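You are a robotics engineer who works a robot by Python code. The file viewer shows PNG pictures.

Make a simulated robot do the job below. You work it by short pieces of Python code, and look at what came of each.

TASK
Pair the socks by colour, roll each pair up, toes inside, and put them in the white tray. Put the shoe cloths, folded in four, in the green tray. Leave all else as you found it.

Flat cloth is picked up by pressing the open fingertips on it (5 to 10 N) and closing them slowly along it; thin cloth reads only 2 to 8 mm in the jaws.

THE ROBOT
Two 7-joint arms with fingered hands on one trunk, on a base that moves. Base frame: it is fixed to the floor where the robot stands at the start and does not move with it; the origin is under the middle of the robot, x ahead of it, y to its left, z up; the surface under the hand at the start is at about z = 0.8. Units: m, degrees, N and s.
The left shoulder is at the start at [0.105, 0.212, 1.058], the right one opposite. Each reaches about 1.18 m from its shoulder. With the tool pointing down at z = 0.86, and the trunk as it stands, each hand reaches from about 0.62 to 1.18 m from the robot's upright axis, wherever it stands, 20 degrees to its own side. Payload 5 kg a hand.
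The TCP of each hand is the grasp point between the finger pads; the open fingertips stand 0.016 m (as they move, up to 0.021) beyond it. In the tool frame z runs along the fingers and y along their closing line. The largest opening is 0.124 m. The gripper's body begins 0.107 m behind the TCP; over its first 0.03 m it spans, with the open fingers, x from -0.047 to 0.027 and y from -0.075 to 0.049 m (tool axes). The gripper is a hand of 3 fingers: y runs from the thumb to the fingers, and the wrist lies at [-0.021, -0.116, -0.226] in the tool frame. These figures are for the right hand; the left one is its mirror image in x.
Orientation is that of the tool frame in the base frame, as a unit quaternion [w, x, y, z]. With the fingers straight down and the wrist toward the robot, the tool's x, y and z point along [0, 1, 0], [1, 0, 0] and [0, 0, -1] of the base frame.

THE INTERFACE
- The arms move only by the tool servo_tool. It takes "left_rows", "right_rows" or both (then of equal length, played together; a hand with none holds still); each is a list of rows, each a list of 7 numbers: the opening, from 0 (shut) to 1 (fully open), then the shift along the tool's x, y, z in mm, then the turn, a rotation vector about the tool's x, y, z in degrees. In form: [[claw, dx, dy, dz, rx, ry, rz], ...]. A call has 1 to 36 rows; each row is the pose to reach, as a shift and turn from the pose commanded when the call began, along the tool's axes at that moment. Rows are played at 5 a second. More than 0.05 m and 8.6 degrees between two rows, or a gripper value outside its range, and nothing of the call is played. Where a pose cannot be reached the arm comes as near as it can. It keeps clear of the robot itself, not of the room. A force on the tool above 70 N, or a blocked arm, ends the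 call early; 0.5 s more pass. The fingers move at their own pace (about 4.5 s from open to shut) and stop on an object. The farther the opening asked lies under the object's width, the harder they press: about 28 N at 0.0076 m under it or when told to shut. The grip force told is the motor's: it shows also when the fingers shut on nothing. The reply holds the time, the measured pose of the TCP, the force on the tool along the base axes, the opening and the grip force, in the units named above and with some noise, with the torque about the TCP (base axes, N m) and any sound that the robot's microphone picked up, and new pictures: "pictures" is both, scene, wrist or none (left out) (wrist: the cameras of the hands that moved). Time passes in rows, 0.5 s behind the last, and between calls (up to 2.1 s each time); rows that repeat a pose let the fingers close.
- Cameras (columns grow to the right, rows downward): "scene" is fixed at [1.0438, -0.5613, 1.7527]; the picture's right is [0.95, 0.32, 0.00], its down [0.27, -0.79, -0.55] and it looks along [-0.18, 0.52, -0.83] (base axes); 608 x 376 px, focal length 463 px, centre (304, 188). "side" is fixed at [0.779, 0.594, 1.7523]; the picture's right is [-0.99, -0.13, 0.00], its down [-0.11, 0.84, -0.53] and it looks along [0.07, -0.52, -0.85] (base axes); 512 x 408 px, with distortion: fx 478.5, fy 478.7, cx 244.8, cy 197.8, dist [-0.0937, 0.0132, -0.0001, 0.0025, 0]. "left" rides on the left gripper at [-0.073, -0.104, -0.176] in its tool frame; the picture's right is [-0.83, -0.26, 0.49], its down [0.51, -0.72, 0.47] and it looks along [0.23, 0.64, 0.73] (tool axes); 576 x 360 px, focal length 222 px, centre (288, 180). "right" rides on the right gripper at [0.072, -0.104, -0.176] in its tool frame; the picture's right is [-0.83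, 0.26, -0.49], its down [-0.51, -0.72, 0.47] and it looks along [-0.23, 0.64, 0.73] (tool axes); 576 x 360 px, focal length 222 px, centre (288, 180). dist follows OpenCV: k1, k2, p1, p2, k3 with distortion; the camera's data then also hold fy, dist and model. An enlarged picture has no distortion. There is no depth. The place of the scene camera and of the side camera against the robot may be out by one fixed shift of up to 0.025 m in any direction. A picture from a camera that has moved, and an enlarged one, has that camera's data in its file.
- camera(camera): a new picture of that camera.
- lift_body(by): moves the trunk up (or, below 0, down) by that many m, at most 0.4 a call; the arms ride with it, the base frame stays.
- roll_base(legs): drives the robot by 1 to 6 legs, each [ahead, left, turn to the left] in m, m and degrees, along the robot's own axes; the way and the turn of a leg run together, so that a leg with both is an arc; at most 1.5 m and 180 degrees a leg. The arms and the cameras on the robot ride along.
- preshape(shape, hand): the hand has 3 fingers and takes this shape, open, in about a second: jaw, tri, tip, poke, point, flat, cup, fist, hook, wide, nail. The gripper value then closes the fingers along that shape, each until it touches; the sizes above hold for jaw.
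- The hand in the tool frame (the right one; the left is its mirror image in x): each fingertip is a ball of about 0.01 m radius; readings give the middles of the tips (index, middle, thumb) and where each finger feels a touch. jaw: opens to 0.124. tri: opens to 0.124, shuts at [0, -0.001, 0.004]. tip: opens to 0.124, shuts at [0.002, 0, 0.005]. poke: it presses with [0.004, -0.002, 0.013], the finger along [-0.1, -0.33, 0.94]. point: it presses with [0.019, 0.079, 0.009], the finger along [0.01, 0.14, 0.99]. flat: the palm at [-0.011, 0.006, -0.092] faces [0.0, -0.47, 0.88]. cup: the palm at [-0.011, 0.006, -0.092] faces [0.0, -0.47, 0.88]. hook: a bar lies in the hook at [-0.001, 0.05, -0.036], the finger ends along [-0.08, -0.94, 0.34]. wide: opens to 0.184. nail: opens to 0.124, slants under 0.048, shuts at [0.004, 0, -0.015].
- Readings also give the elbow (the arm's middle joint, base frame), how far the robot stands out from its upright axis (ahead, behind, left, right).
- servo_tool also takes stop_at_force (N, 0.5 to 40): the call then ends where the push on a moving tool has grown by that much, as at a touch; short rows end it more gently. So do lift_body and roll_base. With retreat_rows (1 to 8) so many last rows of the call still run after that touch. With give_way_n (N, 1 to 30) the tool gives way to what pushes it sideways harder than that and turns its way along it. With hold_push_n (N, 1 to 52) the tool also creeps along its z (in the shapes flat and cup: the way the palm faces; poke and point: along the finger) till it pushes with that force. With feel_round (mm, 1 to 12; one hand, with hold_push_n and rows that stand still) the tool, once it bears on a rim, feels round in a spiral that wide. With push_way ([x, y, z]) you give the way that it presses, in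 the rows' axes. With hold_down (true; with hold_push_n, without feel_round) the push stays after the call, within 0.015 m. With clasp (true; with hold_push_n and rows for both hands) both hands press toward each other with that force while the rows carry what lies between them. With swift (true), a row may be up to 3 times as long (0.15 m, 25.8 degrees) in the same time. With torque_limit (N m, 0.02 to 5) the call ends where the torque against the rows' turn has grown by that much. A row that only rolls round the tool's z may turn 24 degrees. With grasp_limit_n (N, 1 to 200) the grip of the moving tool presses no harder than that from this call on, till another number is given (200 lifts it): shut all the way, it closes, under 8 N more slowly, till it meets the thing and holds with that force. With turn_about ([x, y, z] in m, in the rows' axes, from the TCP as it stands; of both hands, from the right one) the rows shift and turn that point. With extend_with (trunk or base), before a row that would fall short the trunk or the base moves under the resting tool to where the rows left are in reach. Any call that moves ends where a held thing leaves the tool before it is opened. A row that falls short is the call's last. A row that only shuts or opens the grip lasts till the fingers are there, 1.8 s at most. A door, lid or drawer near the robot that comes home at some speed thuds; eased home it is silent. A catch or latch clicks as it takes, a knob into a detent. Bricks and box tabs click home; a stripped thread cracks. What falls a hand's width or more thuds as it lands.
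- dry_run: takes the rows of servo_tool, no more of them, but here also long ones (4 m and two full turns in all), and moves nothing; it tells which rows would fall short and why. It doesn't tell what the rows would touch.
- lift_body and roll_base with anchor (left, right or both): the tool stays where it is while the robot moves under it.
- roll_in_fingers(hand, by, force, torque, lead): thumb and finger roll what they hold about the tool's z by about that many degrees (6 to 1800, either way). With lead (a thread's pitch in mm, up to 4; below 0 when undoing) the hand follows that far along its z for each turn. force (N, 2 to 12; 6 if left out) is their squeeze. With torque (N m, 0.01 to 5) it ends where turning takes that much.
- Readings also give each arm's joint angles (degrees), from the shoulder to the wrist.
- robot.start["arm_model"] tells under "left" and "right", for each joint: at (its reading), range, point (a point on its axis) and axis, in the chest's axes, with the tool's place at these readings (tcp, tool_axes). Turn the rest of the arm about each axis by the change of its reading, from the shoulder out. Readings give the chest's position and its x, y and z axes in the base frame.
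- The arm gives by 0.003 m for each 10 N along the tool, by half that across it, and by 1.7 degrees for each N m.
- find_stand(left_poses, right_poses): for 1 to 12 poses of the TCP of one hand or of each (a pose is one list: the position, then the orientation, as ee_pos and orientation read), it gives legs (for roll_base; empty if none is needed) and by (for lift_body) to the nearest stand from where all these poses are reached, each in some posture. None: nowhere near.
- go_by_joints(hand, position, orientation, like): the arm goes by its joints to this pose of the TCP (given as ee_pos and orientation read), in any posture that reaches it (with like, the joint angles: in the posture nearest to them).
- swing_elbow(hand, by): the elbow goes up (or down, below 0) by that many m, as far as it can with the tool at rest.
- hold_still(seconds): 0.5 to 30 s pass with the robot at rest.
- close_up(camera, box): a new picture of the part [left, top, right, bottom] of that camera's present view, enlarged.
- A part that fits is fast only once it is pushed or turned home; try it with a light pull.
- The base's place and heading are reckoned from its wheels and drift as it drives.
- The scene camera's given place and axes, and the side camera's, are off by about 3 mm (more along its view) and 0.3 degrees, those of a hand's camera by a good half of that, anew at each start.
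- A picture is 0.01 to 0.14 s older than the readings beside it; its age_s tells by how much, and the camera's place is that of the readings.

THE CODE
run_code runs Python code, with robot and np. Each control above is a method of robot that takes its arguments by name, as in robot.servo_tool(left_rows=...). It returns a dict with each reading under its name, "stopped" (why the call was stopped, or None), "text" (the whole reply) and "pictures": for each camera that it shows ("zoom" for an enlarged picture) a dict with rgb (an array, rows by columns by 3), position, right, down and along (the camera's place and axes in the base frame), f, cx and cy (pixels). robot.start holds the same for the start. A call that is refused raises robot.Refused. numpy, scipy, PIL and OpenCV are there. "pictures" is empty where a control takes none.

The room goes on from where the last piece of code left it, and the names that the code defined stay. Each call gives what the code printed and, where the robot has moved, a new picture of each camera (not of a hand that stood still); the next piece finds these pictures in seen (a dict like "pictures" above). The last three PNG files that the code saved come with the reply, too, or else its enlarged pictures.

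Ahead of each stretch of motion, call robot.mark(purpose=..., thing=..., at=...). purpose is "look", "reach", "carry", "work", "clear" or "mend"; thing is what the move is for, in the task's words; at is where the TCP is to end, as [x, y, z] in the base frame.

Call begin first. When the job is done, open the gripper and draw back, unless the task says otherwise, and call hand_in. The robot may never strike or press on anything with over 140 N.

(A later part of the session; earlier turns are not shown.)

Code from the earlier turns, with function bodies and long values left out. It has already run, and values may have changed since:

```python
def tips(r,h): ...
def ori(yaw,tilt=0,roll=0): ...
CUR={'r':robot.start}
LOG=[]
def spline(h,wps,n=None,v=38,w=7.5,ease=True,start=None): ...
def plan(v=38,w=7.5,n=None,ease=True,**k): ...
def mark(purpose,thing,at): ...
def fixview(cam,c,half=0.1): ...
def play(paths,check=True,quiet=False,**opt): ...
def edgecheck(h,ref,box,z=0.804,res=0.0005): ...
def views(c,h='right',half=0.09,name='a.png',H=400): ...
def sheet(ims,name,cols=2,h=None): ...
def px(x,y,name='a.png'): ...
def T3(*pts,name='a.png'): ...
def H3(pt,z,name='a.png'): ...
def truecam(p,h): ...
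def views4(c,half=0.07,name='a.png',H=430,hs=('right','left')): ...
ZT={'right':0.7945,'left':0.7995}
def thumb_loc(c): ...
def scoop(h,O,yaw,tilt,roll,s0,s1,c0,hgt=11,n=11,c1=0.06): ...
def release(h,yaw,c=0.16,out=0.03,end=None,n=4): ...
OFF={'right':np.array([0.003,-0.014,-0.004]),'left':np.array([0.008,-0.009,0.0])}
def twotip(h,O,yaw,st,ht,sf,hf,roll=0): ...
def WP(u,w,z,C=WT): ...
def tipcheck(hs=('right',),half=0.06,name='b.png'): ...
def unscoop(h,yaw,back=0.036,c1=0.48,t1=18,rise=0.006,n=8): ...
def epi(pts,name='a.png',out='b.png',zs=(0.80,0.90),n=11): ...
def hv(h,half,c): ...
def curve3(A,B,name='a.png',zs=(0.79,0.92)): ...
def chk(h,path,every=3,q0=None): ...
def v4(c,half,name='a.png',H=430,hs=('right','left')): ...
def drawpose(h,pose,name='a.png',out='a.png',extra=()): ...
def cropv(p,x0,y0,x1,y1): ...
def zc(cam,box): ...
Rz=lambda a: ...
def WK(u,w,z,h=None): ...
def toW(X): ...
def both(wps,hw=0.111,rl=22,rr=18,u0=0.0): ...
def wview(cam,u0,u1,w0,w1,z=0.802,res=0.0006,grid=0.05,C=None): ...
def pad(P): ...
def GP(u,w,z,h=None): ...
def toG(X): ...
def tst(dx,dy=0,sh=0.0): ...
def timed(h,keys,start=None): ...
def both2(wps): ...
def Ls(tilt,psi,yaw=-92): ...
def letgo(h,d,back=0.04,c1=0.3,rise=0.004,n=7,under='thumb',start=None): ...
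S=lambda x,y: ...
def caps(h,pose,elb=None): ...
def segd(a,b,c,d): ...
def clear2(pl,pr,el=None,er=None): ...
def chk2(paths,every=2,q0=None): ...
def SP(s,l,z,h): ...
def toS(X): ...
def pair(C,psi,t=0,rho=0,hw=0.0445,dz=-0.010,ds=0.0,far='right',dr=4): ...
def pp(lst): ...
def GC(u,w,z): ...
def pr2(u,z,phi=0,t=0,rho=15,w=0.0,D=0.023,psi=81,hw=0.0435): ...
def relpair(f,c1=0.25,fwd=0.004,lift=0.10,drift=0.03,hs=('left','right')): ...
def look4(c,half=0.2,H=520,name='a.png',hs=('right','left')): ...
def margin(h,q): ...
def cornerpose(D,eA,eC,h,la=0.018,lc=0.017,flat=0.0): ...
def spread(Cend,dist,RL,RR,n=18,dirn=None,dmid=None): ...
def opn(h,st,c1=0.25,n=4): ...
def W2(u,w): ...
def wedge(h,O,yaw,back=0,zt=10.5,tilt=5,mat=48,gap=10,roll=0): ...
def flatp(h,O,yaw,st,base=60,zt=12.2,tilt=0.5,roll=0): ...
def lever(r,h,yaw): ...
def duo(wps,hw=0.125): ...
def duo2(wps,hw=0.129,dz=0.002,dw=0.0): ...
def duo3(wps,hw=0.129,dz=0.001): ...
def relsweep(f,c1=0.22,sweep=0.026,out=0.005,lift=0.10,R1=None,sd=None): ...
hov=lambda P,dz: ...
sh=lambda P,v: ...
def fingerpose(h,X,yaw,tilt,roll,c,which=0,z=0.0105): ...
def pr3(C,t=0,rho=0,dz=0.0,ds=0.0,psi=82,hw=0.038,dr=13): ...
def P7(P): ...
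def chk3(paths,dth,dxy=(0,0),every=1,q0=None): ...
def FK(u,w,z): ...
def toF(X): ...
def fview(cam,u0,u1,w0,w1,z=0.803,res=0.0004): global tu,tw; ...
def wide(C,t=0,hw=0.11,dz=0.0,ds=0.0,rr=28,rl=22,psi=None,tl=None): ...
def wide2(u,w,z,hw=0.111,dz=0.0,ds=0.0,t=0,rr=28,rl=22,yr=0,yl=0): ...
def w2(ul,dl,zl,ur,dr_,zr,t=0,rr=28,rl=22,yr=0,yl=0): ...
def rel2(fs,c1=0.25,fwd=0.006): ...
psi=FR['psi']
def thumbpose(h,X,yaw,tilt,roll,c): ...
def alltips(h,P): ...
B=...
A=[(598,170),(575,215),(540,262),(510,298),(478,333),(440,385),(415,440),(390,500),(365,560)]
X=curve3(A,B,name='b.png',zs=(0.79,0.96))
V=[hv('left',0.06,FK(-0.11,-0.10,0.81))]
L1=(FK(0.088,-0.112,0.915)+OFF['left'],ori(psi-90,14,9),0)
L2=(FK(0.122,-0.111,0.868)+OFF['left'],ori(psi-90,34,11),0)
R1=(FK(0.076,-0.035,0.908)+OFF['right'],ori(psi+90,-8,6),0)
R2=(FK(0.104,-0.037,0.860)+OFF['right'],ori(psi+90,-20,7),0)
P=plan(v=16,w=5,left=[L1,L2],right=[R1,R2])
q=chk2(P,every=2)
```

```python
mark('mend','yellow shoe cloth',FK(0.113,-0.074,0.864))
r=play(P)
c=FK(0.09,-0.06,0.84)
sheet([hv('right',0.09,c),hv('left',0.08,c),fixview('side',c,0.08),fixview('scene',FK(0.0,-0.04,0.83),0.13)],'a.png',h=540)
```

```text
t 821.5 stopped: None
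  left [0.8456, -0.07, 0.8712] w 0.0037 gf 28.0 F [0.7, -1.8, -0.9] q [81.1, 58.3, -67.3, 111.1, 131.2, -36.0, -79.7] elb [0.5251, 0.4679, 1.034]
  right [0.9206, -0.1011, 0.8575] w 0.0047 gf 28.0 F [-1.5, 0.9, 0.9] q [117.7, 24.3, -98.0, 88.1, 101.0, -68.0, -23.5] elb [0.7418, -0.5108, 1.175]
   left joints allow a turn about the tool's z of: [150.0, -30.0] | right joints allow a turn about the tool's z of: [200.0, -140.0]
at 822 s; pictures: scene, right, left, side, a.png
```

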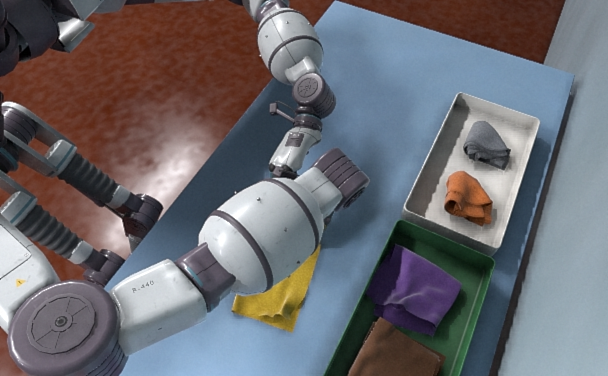

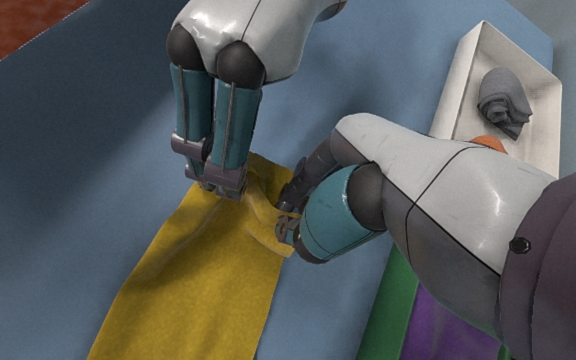

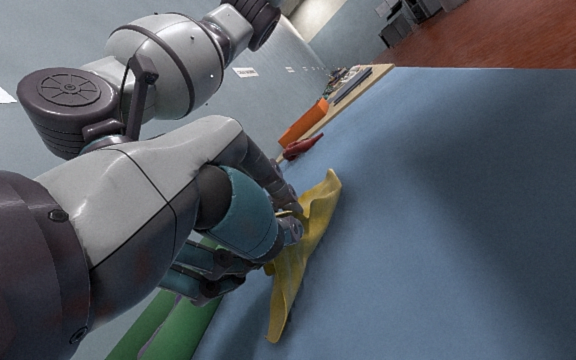

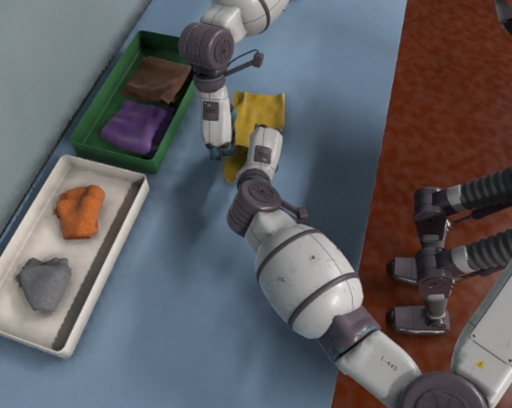

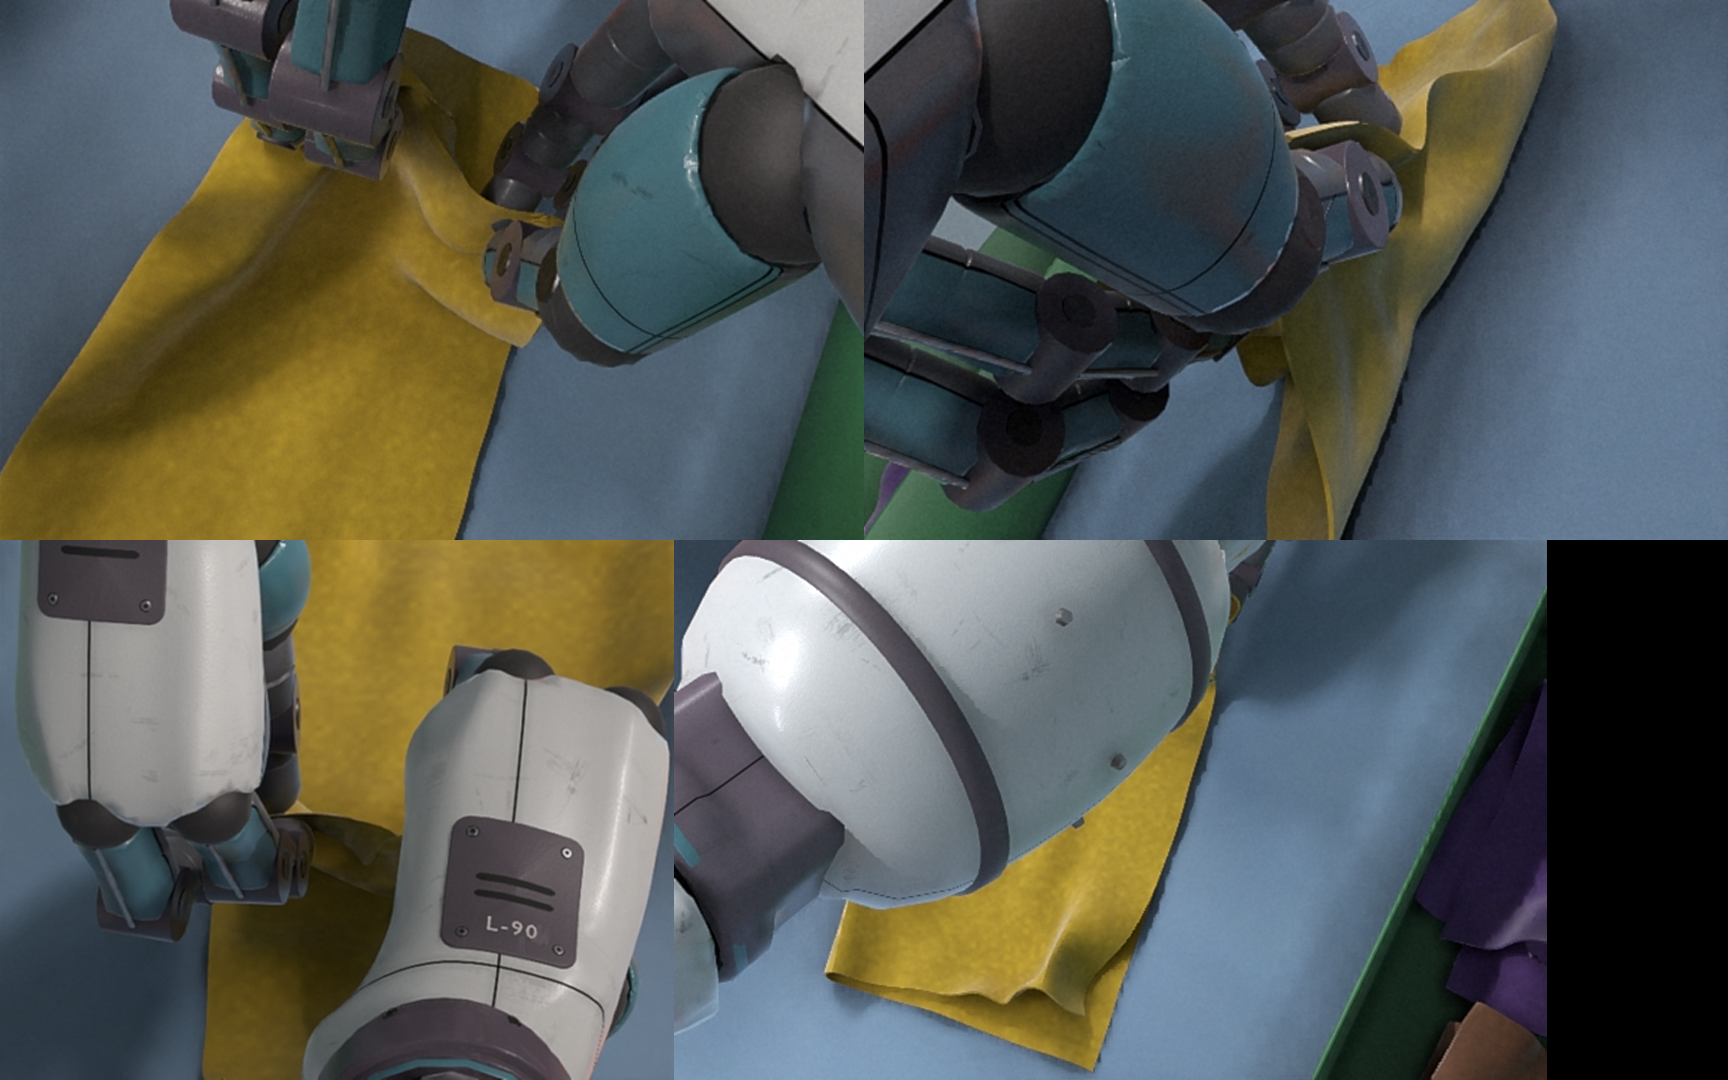

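```python
for r in LOG:
    if 'left_width' in r and r['time_s']>480:
        s=''
        for h in ('left','right'):
            s+=' | %s z%.3f w%.4f gf%2.0f Fz%5.1f'%(h[0],r[h+'_ee_pos'][2],r[h+'_width'],r[h+'_gripper_force'],r[h+'_contact_force'][2])
        if max(r['left_gripper_force'],r['right_gripper_force'])>15: print('%.0f'%r['time_s'],s)
```

```text
491  | l z1.021 w0.0357 gf 0 Fz -1.1 | r z0.811 w0.0025 gf28 Fz  7.5
495  | l z1.020 w0.0357 gf 0 Fz -1.2 | r z0.865 w0.0000 gf28 Fz -0.3
497  | l z1.020 w0.0357 gf 0 Fz -1.0 | r z0.833 w0.0000 gf28 Fz -0.5
508  | l z0.819 w0.0047 gf28 Fz  7.6 | r z0.810 w0.0062 gf28 Fz  7.8
511  | l z0.868 w0.0037 gf28 Fz  0.4 | r z0.863 w0.0015 gf28 Fz -0.1
513  | l z0.826 w0.0037 gf28 Fz  0.3 | r z0.816 w0.0015 gf28 Fz  0.2
516  | l z0.826 w0.0028 gf28 Fz  0.0 | r z0.815 w0.0521 gf 0 Fz  0.1
518  | l z0.826 w0.0009 gf28 Fz  0.3 | r z0.814 w0.0577 gf 0 Fz  0.0
520  | l z0.826 w0.0006 gf28 Fz  0.4 | r z0.812 w0.0586 gf 0 Fz  5.4
523  | l z0.826 w0.0006 gf28 Fz  0.6 | r z0.810 w0.0124 gf28 Fz  6.4
525  | l z0.909 w0.0006 gf27 Fz  0.1 | r z0.902 w0.0077 gf28 Fz -0.6
528  | l z1.143 w0.0003 gf28 Fz  0.1 | r z1.127 w0.0056 gf28 Fz -0.4
534  | l z1.114 w0.0003 gf28 Fz -0.4 | r z1.085 w0.0056 gf28 Fz  0.7
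540  | l z0.969 w0.0003 gf28 Fz  0.0 | r z0.942 w0.0056 gf29 Fz  0.1
543  | l z0.844 w0.0003 gf28 Fz -0.2 | r z0.834 w0.0056 gf28 Fz  0.2
556  | l z1.003 w0.0350 gf 0 Fz -0.4 | r z0.814 w0.0081 gf28 Fz  5.1
561  | l z1.003 w0.0350 gf 0 Fz -0.4 | r z1.222 w0.0022 gf28 Fz -0.2
568  | l z1.003 w0.0350 gf 0 Fz -0.8 | r z1.190 w0.0009 gf28 Fz -0.6
574  | l z1.003 w0.0350 gf 0 Fz -0.9 | r z1.189 w0.0009 gf28 Fz -0.2
579  | l z1.032 w0.0350 gf 0 Fz -0.9 | r z1.199 w0.0009 gf28 Fz -0.4
587  | l z1.008 w0.0009 gf28 Fz -1.0 | r z1.199 w0.0009 gf28 Fz -0.6
593  | l z1.118 w0.0000 gf28 Fz -0.1 | r z1.112 w0.0006 gf28 Fz -0.3
598  | l z1.038 w0.0000 gf28 Fz  0.0 | r z1.032 w0.0006 gf28 Fz  0.0
602  | l z0.948 w0.0000 gf28 Fz  0.2 | r z0.943 w0.0006 gf28 Fz -0.1
615  | l z0.819 w0.0022 gf28 Fz  4.1 | r z0.810 w0.0047 gf28 Fz  5.3
616  | l z0.840 w0.0006 gf28 Fz  0.2 | r z0.831 w0.0037 gf 0 Fz  0.1
626  | l z0.819 w0.0065 gf28 Fz  8.2 | r z0.815 w0.0418 gf 0 Fz  2.2
628  | l z0.820 w0.0056 gf28 Fz  8.0 | r z0.816 w0.0409 gf 0 Fz  4.4
630  | l z0.820 w0.0056 gf28 Fz  8.9 | r z0.815 w0.0366 gf 0 Fz -0.1
631  | l z0.820 w0.0056 gf28 Fz  8.5 | r z0.813 w0.0357 gf 0 Fz  8.7
632  | l z0.820 w0.0056 gf27 Fz  9.0 | r z0.813 w0.0341 gf 0 Fz  7.9
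635  | l z0.820 w0.0056 gf28 Fz  8.3 | r z0.813 w0.0056 gf28 Fz  7.1
637  | l z0.886 w0.0053 gf28 Fz  0.0 | r z0.879 w0.0000 gf21 Fz -0.3
640  | l z0.887 w0.0053 gf28 Fz  0.3 | r z0.816 w0.0412 gf 0 Fz  0.1
641  | l z0.887 w0.0053 gf29 Fz  0.1 | r z0.813 w0.0409 gf 0 Fz  8.9
645  | l z0.887 w0.0053 gf28 Fz  0.1 | r z0.812 w0.0068 gf28 Fz  8.2
647  | l z0.887 w0.0053 gf28 Fz  0.4 | r z0.883 w0.0015 gf28 Fz  0.0
650  | l z1.098 w0.0053 gf28 Fz  0.1 | r z1.087 w0.0012 gf28 Fz -0.5
654  | l z1.078 w0.0053 gf28 Fz  0.4 | r z1.067 w0.0012 gf28 Fz -0.5
657  | l z0.931 w0.0053 gf28 Fz  0.1 | r z0.920 w0.0012 gf28 Fz -0.4
660  | l z0.869 w0.0053 gf28 Fz  0.4 | r z0.862 w0.0012 gf29 Fz -0.2
662  | l z0.907 w0.0053 gf28 Fz  0.0 | r z0.899 w0.0012 gf28 Fz -0.4
665  | l z0.833 w0.0053 gf28 Fz  0.6 | r z0.825 w0.0012 gf28 Fz -0.5
670  | l z0.854 w0.0053 gf28 Fz  0.2 | r z0.847 w0.0012 gf28 Fz -0.3
673  | l z0.833 w0.0053 gf28 Fz  0.4 | r z0.825 w0.0012 gf28 Fz  0.0
705  | l z0.878 w0.0586 gf 0 Fz  0.3 | r z0.811 w0.0062 gf28 Fz  6.7
706  | l z0.878 w0.0586 gf 0 Fz  0.4 | r z0.823 w0.0015 gf28 Fz -0.1
709  | l z0.831 w0.0586 gf 0 Fz  0.4 | r z0.818 w0.0006 gf28 Fz -0.4
709  | l z0.830 w0.0586 gf 0 Fz  4.3 | r z0.818 w0.0006 gf28 Fz -0.5
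711  | l z0.829 w0.0586 gf 0 Fz  6.0 | r z0.818 w0.0006 gf28 Fz -0.4
713  | l z0.835 w0.0589 gf 0 Fz  0.1 | r z0.818 w0.0006 gf28 Fz -0.4
714  | l z0.822 w0.0586 gf 0 Fz  5.9 | r z0.818 w0.0006 gf29 Fz -0.1
715  | l z0.822 w0.0592 gf 0 Fz  4.7 | r z0.818 w0.0006 gf28 Fz -0.1
719  | l z0.819 w0.0105 gf28 Fz  5.6 | r z0.818 w0.0006 gf28 Fz -0.1
721  | l z0.885 w0.0037 gf28 Fz -0.1 | r z0.882 w0.0006 gf28 Fz -0.3
725  | l z1.163 w0.0028 gf28 Fz -0.5 | r z1.157 w0.0006 gf28 Fz -0.4
731  | l z1.128 w0.0028 gf28 Fz -0.4 | r z1.122 w0.0003 gf28 Fz  0.0
736  | l z0.953 w0.0028 gf28 Fz -0.4 | r z0.947 w0.0003 gf28 Fz  0.0
739  | l z0.843 w0.0028 gf28 Fz  0.1 | r z0.837 w0.0003 gf28 Fz -0.1
755  | l z0.950 w0.0487 gf 0 Fz  0.1 | r z0.811 w0.0065 gf28 Fz  9.4
758  | l z0.919 w0.0487 gf 0 Fz  0.6 | r z0.941 w0.0019 gf28 Fz -0.7
761  | l z0.915 w0.0487 gf 0 Fz  0.3 | r z0.945 w0.0019 gf28 Fz -0.4
763  | l z0.820 w0.0502 gf 0 Fz  2.8 | r z0.915 w0.0019 gf28 Fz  0.0
764  | l z0.820 w0.0512 gf 0 Fz  7.2 | r z0.915 w0.0019 gf27 Fz -0.1
768  | l z0.819 w0.0071 gf28 Fz  8.8 | r z0.915 w0.0019 gf28 Fz -0.1
770  | l z0.911 w0.0065 gf28 Fz  0.1 | r z0.959 w0.0019 gf28 Fz -0.3
775  | l z1.114 w0.0062 gf28 Fz  0.5 | r z1.107 w0.0019 gf28 Fz -0.1
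777  | l z1.114 w0.0062 gf28 Fz  0.4 | r z1.107 w0.0019 gf28 Fz -0.4
782  | l z1.101 w0.0062 gf28 Fz  0.0 | r z1.055 w0.0019 gf28 Fz  0.1
785  | l z0.929 w0.0062 gf28 Fz -0.2 | r z0.885 w0.0019 gf29 Fz  0.4
787  | l z0.928 w0.0062 gf28 Fz  0.0 | r z0.886 w0.0019 gf28 Fz  0.3
790  | l z0.858 w0.0062 gf28 Fz  0.1 | r z0.846 w0.0019 gf28 Fz  0.1
792  | l z0.849 w0.0062 gf29 Fz -0.1 | r z0.842 w0.0019 gf28 Fz -0.2
794  | l z0.833 w0.0062 gf28 Fz  0.0 | r z0.826 w0.0019 gf27 Fz -0.1
806  | l z0.818 w0.0043 gf28 Fz  5.6 | r z0.811 w0.0081 gf28 Fz  6.8
808  | l z0.888 w0.0000 gf28 Fz  0.3 | r z0.882 w0.0047 gf28 Fz -0.2
811  | l z0.900 w0.0384 gf 0 Fz -0.1 | r z0.881 w0.0047 gf28 Fz -0.2
813  | l z0.846 w0.0484 gf 0 Fz -0.5 | r z0.881 w0.0047 gf28 Fz  0.0
816  | l z0.851 w0.0102 gf27 Fz -0.2 | r z0.881 w0.0047 gf28 Fz -0.3
819  | l z0.957 w0.0037 gf28 Fz -0.5 | r z0.952 w0.0047 gf28 Fz  0.0
822  | l z0.871 w0.0037 gf28 Fz -0.9 | r z0.858 w0.0047 gf28 Fz  0.9
at 822 s; pictures: none, as the robot has not moved
```

```python
c=FK(0.15,-0.04,0.81)
V=[hv('right',0.05,c),hv('left',0.07,c),fixview('side',c,0.05),fixview('scene',FK(-0.11,-0.07,0.81),0.07)]
sheet(V,'a.png',h=540)
for h in ('left','right'): print(h,[toF(a-OFF[h]) for a in tips(CUR['r'],h)])
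```

```text
left [array([ 107.9, -118.5,   69.8]), array([115.4, -94.8,  73.3]), array([ 125.2, -112.4,   64.6])]
right [array([115.7, -47. ,  52. ]), array([110.7, -22.4,  53.2]), array([100.6, -38.5,  62. ])]
at 822 s; pictures: a.png
```

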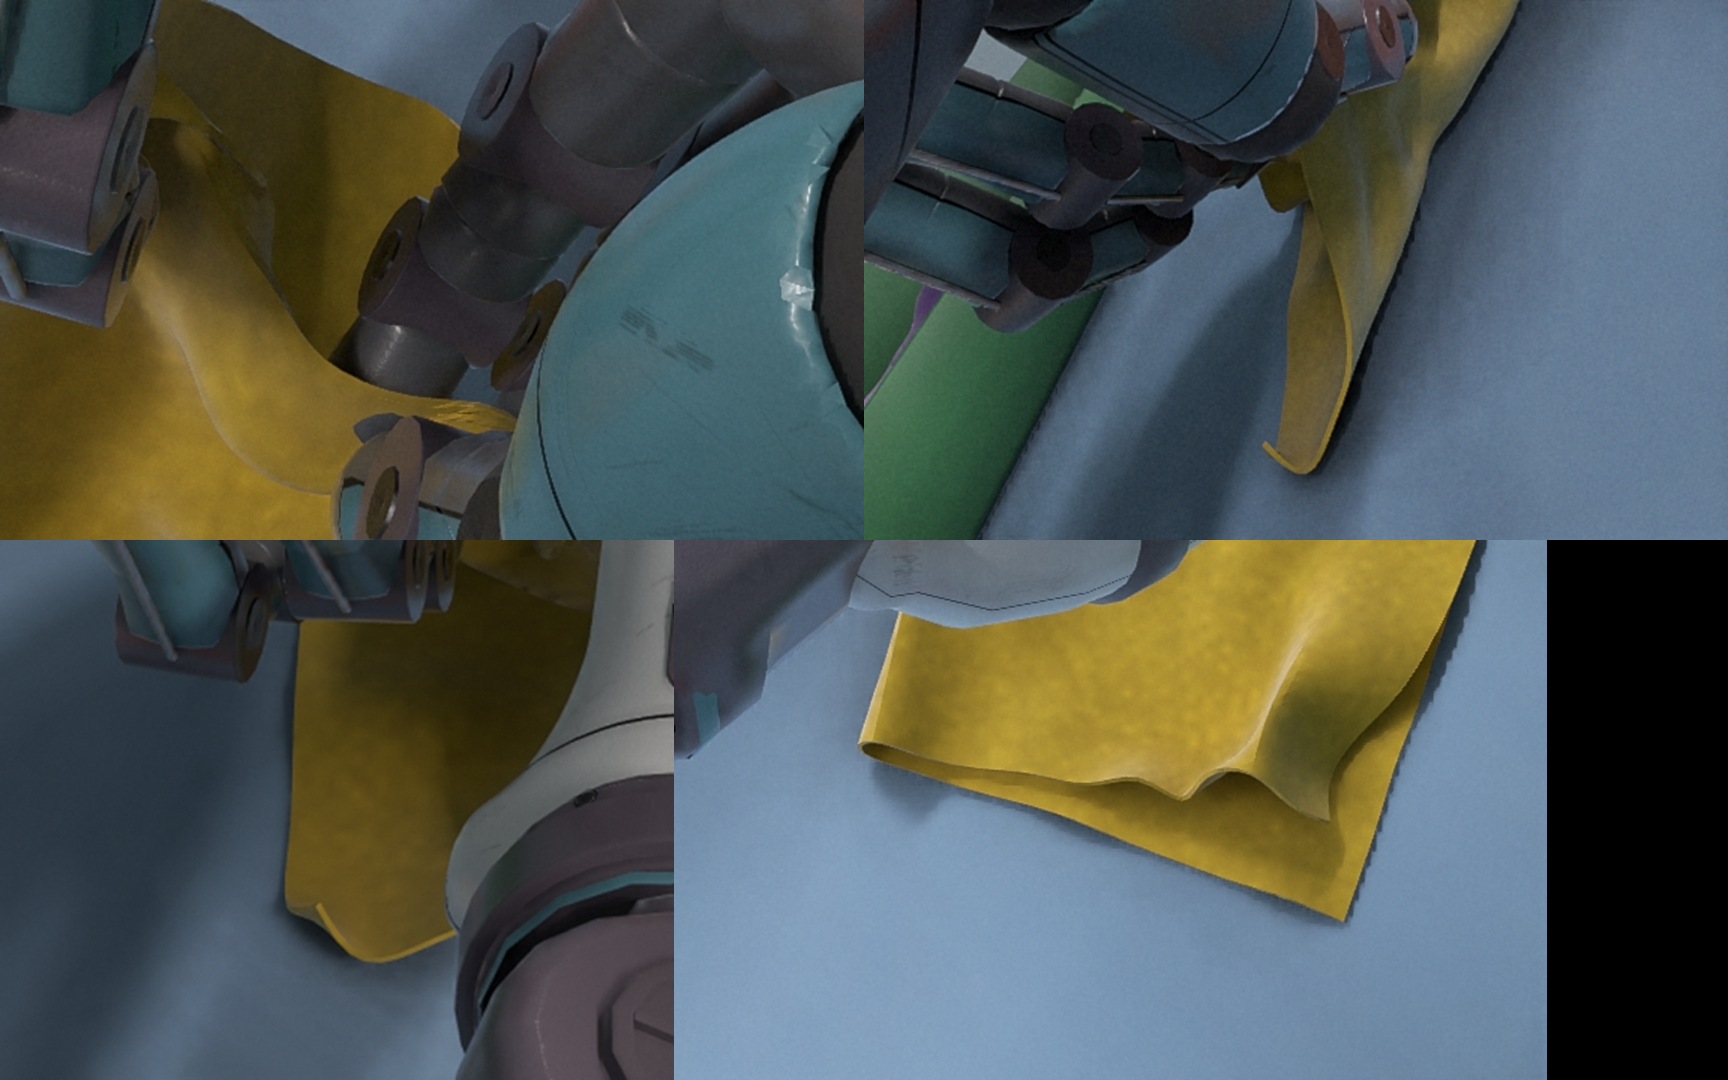

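```python
for nm,pts in [('tip',((320,905),(1265,443))),('low',((370,961),(1305,473))),('low R',((370,961),(425,98))),('edge',((450,935),(1335,425))),('edgeR',((250,25),(1350,350)))]:
    X,e=T3(*pts); print(nm,toF(X),e)
for nm,pt,z in [('far edge',(287,900),0.803),('far edge',(300,630),0.802),('bot corner',(1345,920),0.802),('top corner',(1328,820),0.806),('tube end',(862,745),0.815),('bot end',(1030,805),0.803),('top end',(1050,780),0.81)]:
    print(nm,toF(H3(pt,z)))
```

```text
tip [174.3 -42.5  16. ] [0.001 0.001]
low [181.6 -53.3  11.2] [0.001 0.001]
low R [181.3 -53.6   8.9] [0.0008 0.0008]
edge [178.  -67.3  17. ] [0.0001 0.0001]
edgeR [172.6 -86.8  29.1] [0.0041 0.0041]
far edge [167. -34.   3.]
far edge [104.7 -23.1   2. ]
bot corner [-112.1   -4.1    2. ]
top corner [-91.  -17.4   6. ]
tube end [-119.9 -135.7   15. ]
bot end [-115.   -91.3    3. ]
top end [-108.9  -87.7   10. ]
at 822 s; pictures: none, as the robot has not moved
```

```python
L3=(FK(0.150,-0.138,0.829)+OFF['left'],ori(psi-95,30,9),0)
R3=(FK(0.134,-0.061,0.825)+OFF['right'],ori(psi+85,-8,4),0)
P=plan(v=12,w=4,left=[L3],right=[R3]); print(len(P['left'])); q=chk2(P,every=2)
print([round(np.linalg.norm((a[0]-OFF['left'])-(b[0]-OFF['right']))*1000) for a,b in zip(P['left'],P['right'])])
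mark('mend','yellow shoe cloth',FK(0.142,-0.1,0.827))
r=play(P)
c=FK(0.15,-0.07,0.81)
V=[hv('right',0.07,c),hv('left',0.07,c),fixview('side',c,0.06),fixview('scene',FK(-0.03,-0.07,0.81),0.12)]
sheet(V,'a.png',h=540)
for h in ('left','right'): print(h,[toF(a-OFF[h]) for a in tips(CUR['r'],h)])
```

```text
7
0 (np.float64(0.028), 4, 2) {'left': (0, 0, 111), 'right': (0, 0, 88)}
2 (np.float64(0.029), 4, 2) {'left': (0, 0, 110), 'right': (0, 0, 91)}
4 (np.float64(0.03), 6, 3) {'left': (0, 0, 109), 'right': (0, 0, 94)}
6 (np.float64(0.029), 6, 3) {'left': (0, 0, 109), 'right': (0, 0, 95)}
{'left': array([ 80.,  59., -69., 109., 131., -44., -84.]), 'right': array([113.,  29., -97.,  96.,  95., -54., -18.])}
[77, 77, 78, 78, 78, 79, 79]
t 823.6 stopped: None
  left [0.8191, -0.041, 0.8318] w 0.0037 gf 28.3 F [1.1, -1.2, -0.4] q [79.2, 59.3, -67.4, 109.3, 130.7, -44.1, -83.5] elb [0.515, 0.473, 1.031]
  right [0.8975, -0.0711, 0.8216] w 0.0047 gf 27.8 F [-1.4, 0.5, 0.6] q [112.1, 28.9, -96.0, 95.7, 94.7, -54.2, -18.2] elb [0.7229, -0.5469, 1.134]
   left joints allow a turn about the tool's z of: [140.0, -30.0] | right joints allow a turn about the tool's z of: [180.0, -160.0]
left [array([ 136.3, -147.8,   29.6]), array([ 141. , -123.4,   32.9]), array([ 153.3, -140.1,   25.5])]
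right [array([146.7, -70.3,  18. ]), array([139.7, -46.2,  19.5]), array([130.3, -63.9,  24.6])]
at 824 s; pictures: scene, right, left, side, a.png
```

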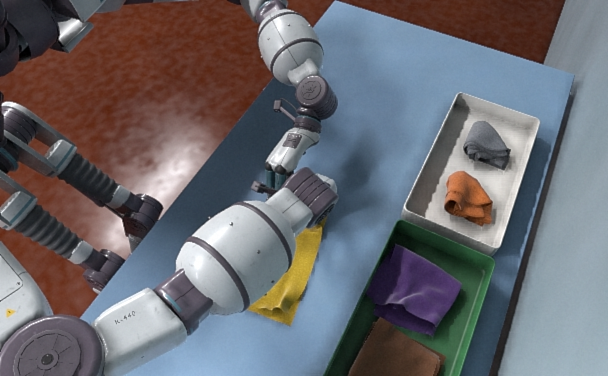

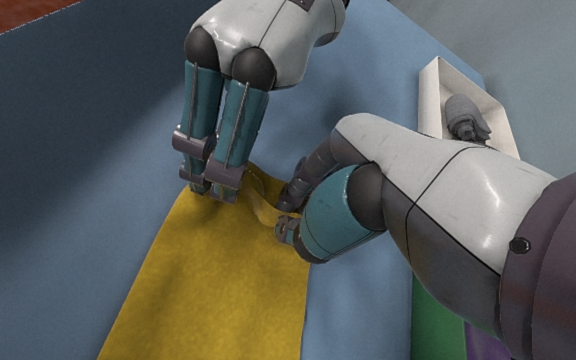

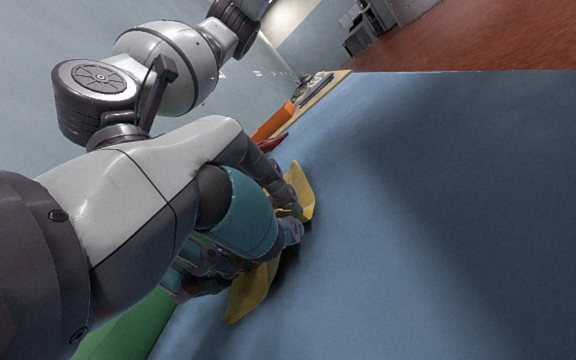

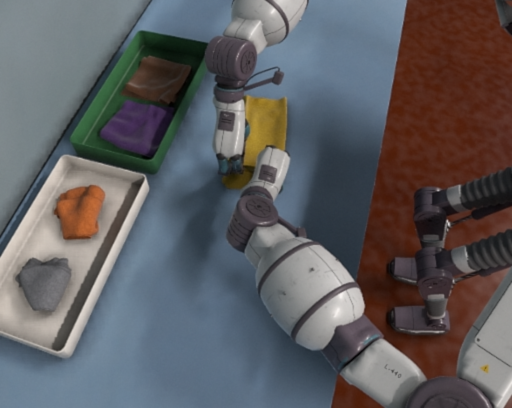

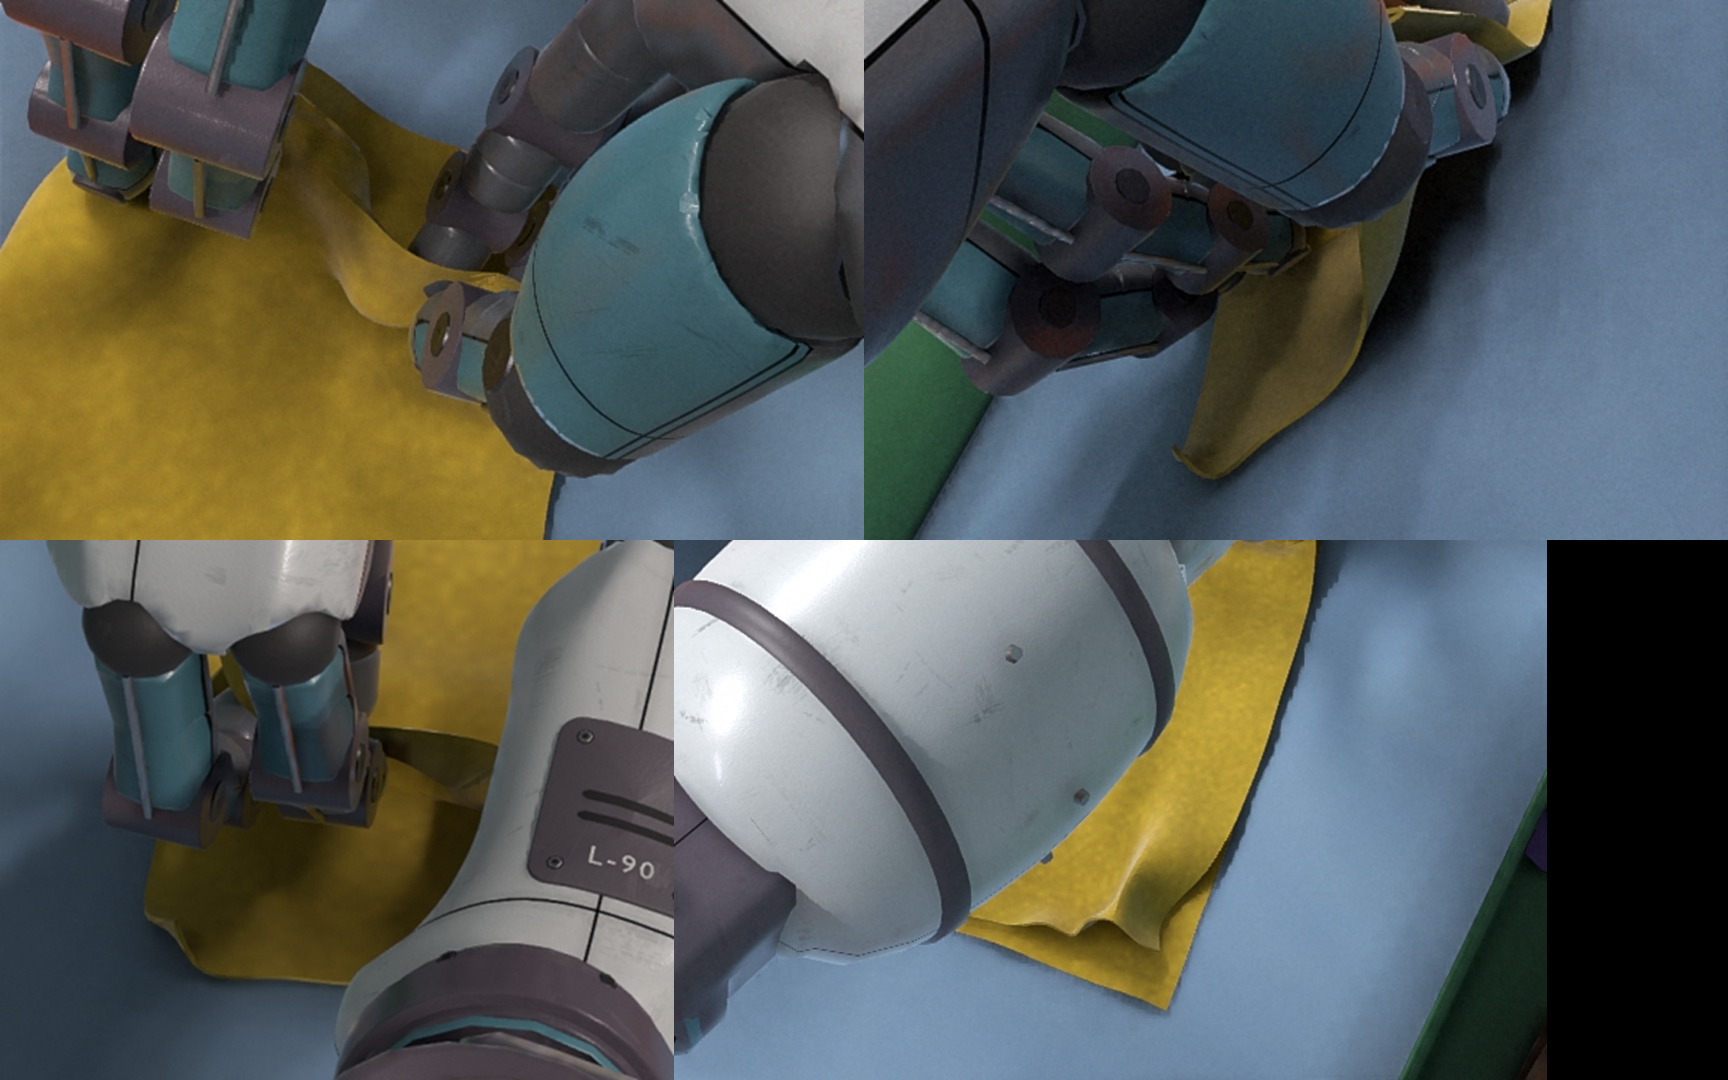

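```python
for nm,pts in [('tip',((163,918),(1175,449))),('low',((205,973),(1212,477))),('edge',((345,984),(1340,385))),('edgeR',((400,125),(1355,355))),('edgeR2',((445,145),(1320,405)))]:
    X,e=T3(*pts); print(nm,toF(X),e)
for nm,pt,z in [('far edge',(146,908),0.803),('far edge',(157,845),0.802),('bot corner',(1167,1009),0.802),('top corner',(1160,948),0.806),('top far',(1315,560),0.808),('top far',(1290,680),0.806),('top far R',(552,475),0.807)]:
    print(nm,toF(H3(pt,z)))
```

```text
tip [185.1 -38.4  10.4] [0.0009 0.0009]
low [194.6 -49.8   5.8] [0.001 0.001]
edge [185.4 -80.6  -1.4] [0.0026 0.0026]
edgeR [186.8 -91.6   7. ] [0.0018 0.0018]
edgeR2 [188.9 -76.8   3. ] [0.0022 0.0022]
far edge [179.4 -32.5   3. ]
far edge [161.7 -31.2   2. ]
bot corner [-100.8  -12.6    2. ]
top corner [-78.6 -25.    6. ]
top far [122.7 -28.6   8. ]
top far [ 60.4 -17.7   6. ]
top far R [112.3 -23.8   7. ]
at 824 s; pictures: none, as the robot has not moved
```

```python
yr=psi+86
X0=FK(0.119,-0.060,0)
def tp_(c,zt,tilt,X=X0,roll=2): return thumbpose('right',np.array([X[0],X[1],ZT['right']-OFF['right'][2]+zt]),yr,tilt,roll,c)
rows=spline('right',[tp_(0,0.0185,-2),],n=3)
n=13
for k in np.arange(1,n+1)/n:
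    rows.append(tp_(float(0.56*k),0.0185-0.004*min(1,k*3),-2+6*min(1,k*3)-1.5*max(0,k-0.5)*2))
chk2({'right':rows},every=4); print(alltips('right',rows[6]),alltips('right',rows[-1]))
mark('mend','yellow shoe cloth',rows[-1][0])
r=play({'right':rows}); print([toF(a-OFF['right']) for a in tips(r,'right')],r['left_width'])
c=FK(0.165,-0.07,0.81)
V=[hv('right',0.06,c),hv('left',0.07,c),fixview('side',c,0.06),fixview('scene',FK(0.0,-0.07,0.81),0.12)]
sheet(V,'a.png',h=540)
```

```text
0 (np.float64(0.031), 6, 3) {'left': (0, 0, 109), 'right': (0, 0, 96)}
4 (np.float64(0.031), 5, 3) {'left': (0, 0, 109), 'right': (0, 0, 97)}
8 (np.float64(0.031), 6, 3) {'left': (0, 0, 109), 'right': (0, 0, 97)}
12 (np.float64(0.028), 6, 3) {'left': (0, 0, 109), 'right': (0, 0, 96)}
15 (np.float64(0.026), 6, 3) {'left': (0, 0, 109), 'right': (0, 0, 96)}
{'left': array([ 79.,  59., -67., 109., 131., -44., -83.]), 'right': array([108.,  30., -93.,  96.,  95., -45., -24.])}
[array([162., -65.,  14.]), array([160., -41.,  13.]), array([119., -60.,  12.])] [array([210., -62.,  15.]), array([208., -38.,  14.]), array([119., -60.,  12.])]
t 827.3 stopped: None
  right [0.9032, -0.0406, 0.8148] w 0.0648 gf 0.0 F [0.0, 0.1, 0.0] q [107.7, 30.2, -93.4, 96.2, 95.5, -44.7, -24.0] elb [0.7132, -0.5559, 1.1051]
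   right joints allow a turn about the tool's z of: [180.0, -160.0]
[array([208.5, -63.6,  15.1]), array([207. , -38.4,  15. ]), array([120.4, -60.2,  10.6])] 0.0037
at 827 s; pictures: scene, right, side, a.png
```

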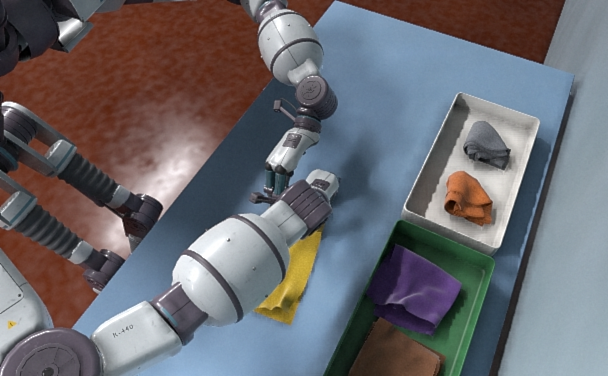

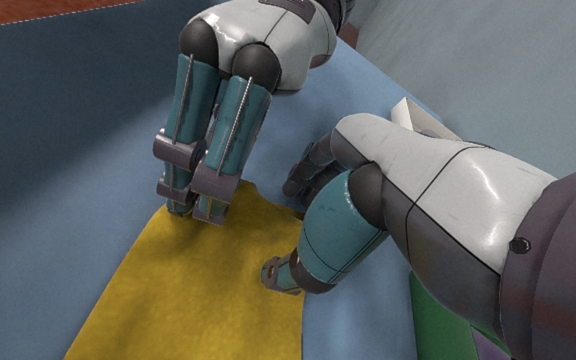

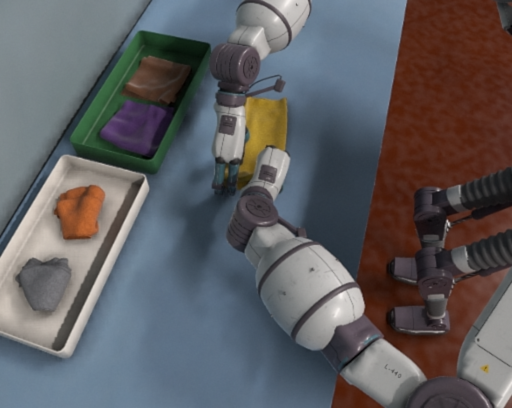

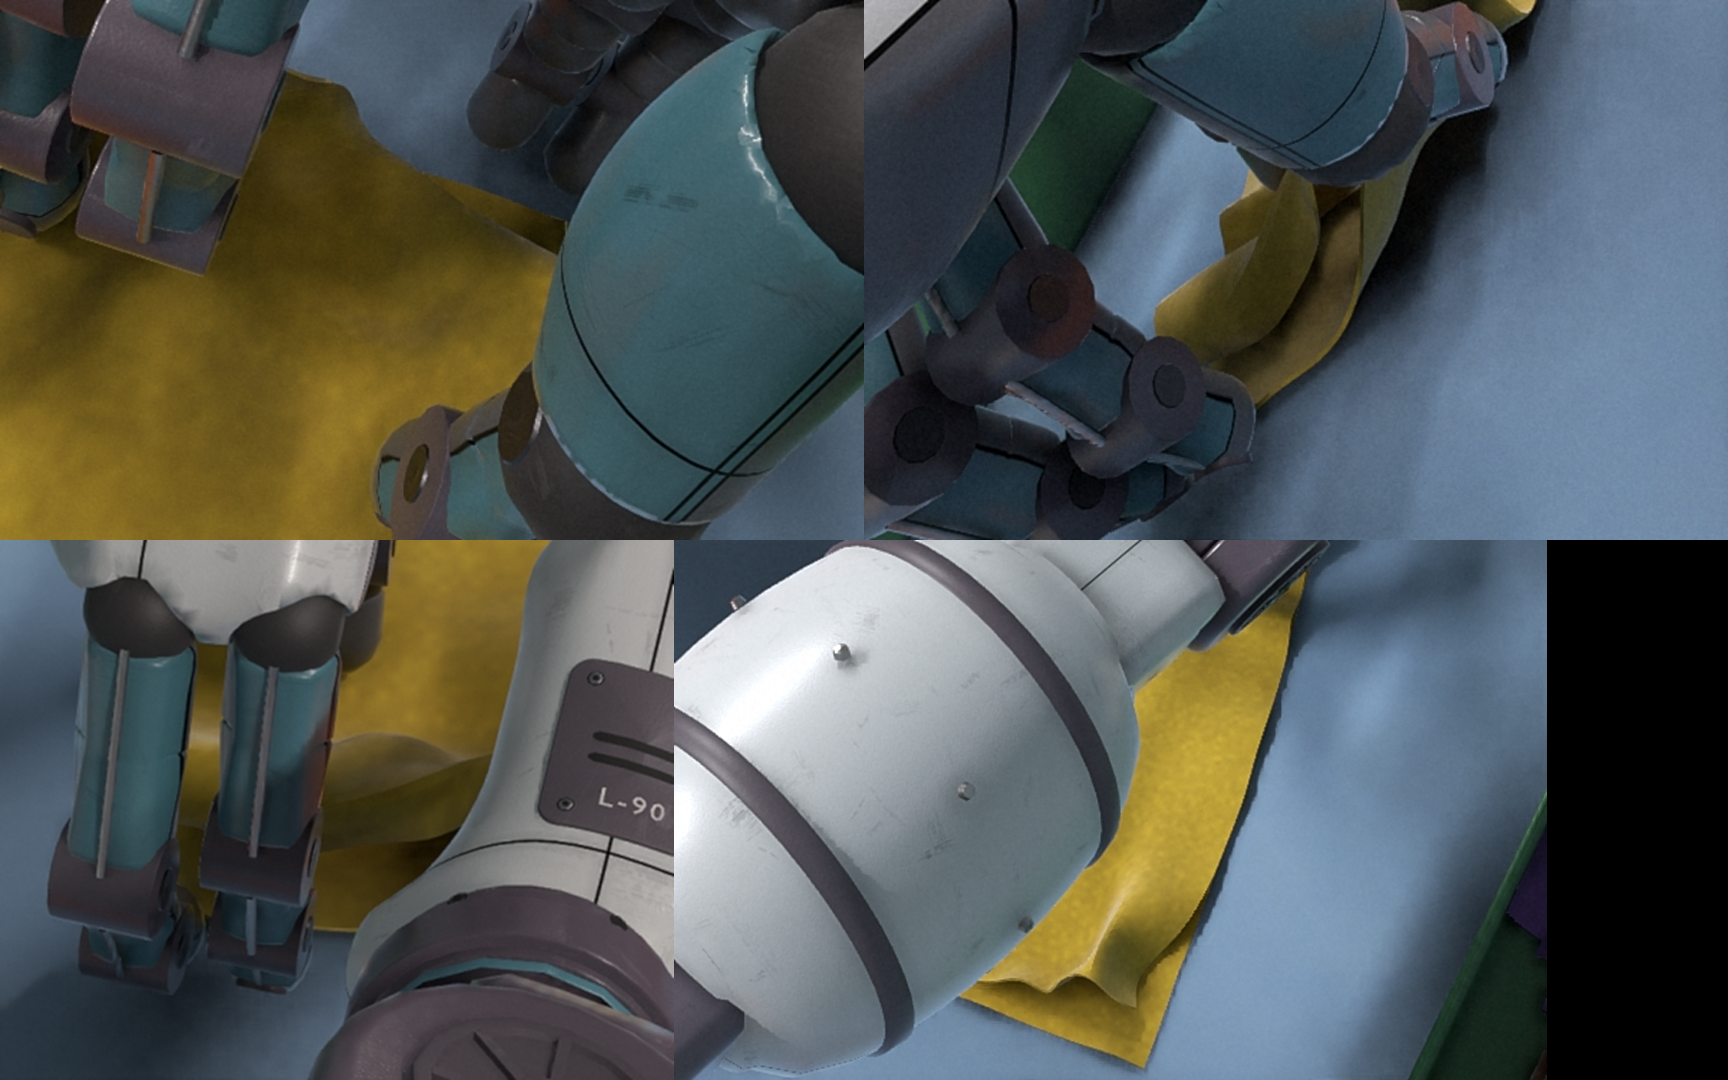

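```python
Lt=[(1312,185),(1319,220),(1314,262),(1292,305),(1268,336),(1235,352),(1200,366)]
X=curve3([(325,848),(390,843),(455,833)],Lt,zs=(0.795,0.86)); print([toF(x).round().tolist() for x in X])
X=curve3([(365,128),(410,168),(480,215),(555,250)],Lt,zs=(0.795,0.86)); print([toF(x).round().tolist() for x in X])
for nm,pts in [('crest',((400,737),(1257,237))),('crest far',((195,730),(1222,212)))]:
    X,e=T3(*pts); print(nm,toF(X),e)
for pt in [(440,178),(565,222),(330,931)]: print('bottom',toF(H3(pt,0.803)))
```

```text
(325, 848) [([0.893, -0.031, 0.809], 0.7)]
(390, 843) [([0.878, -0.03, 0.816], 0.6)]
(455, 833) [([0.863, -0.026, 0.829], 0.6)]
[[176.0, -70.0, 10.0], [177.0, -85.0, 16.0], [180.0, -100.0, 29.0]]
(365, 128) [([0.865, -0.026, 0.826], 0.6)]
(410, 168) [([0.88, -0.025, 0.817], 0.2)]
(480, 215) [([0.901, -0.025, 0.811], 0.3)]
(555, 250) [([0.92, -0.028, 0.814], 2.9)]
[[180.0, -98.0, 26.0], [182.0, -84.0, 17.0], [182.0, -62.0, 12.0], [181.0, -43.0, 14.0]]
crest [165.9 -80.4  31.3] [0.0073 0.0073]
crest far [147.9 -42.2  20.3] [0.0098 0.0098]
bottom [193.3 -71.6   3. ]
bottom [197.7 -35.7   3. ]
bottom [193.2 -74.7   3. ]
at 827 s; pictures: none, as the robot has not moved
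```

```python
G=thumbpose('right',np.array([*FK(0.121,-0.060,0)[:2],ZT['right']-OFF['right'][2]+0.0138]),yr,-1.9,0.5,0.56)
print(alltips('right',G))
mark('mend','yellow shoe cloth',G[0])
rows=spline('right',[G],n=2)+[G]*3
r=play({'right':rows},hold_push_n=6.5); print(lever(r,'right',yr),[toF(a-OFF['right']) for a in tips(r,'right')],r['left_width'])
c=FK(0.175,-0.06,0.81)
V=[hv('right',0.05,c),hv('left',0.05,c)]
sheet(V,'a.png',h=540)
```

```text
[array([212., -62.,   7.]), array([210., -38.,   7.]), array([121., -60.,  11.])]
t 828.9 stopped: None
  right [0.9044, -0.0383, 0.8115] w 0.0685 gf 0.1 F [-0.3, -1.4, 7.9] q [109.5, 28.4, -95.2, 96.0, 91.8, -46.6, -20.1] elb [0.7221, -0.5426, 1.115]
   left_mean force: [-0.23, -0.66, -0.45] | right_mean force: [-0.32, -1.22, 8.63] | right_touch: [[0.0141, 0.0461, 0.0161], [-0.0136, 0.0429, 0.0163], -] | right joints allow a turn about the tool's z of: [170.0, -160.0]
(45, 7.9) [array([211.5, -62.2,   8.4]), array([208.8, -37. ,  10.4]), array([120.5, -59.6,  12.8])] 0.0037
at 829 s; pictures: scene, right, side, a.png
```

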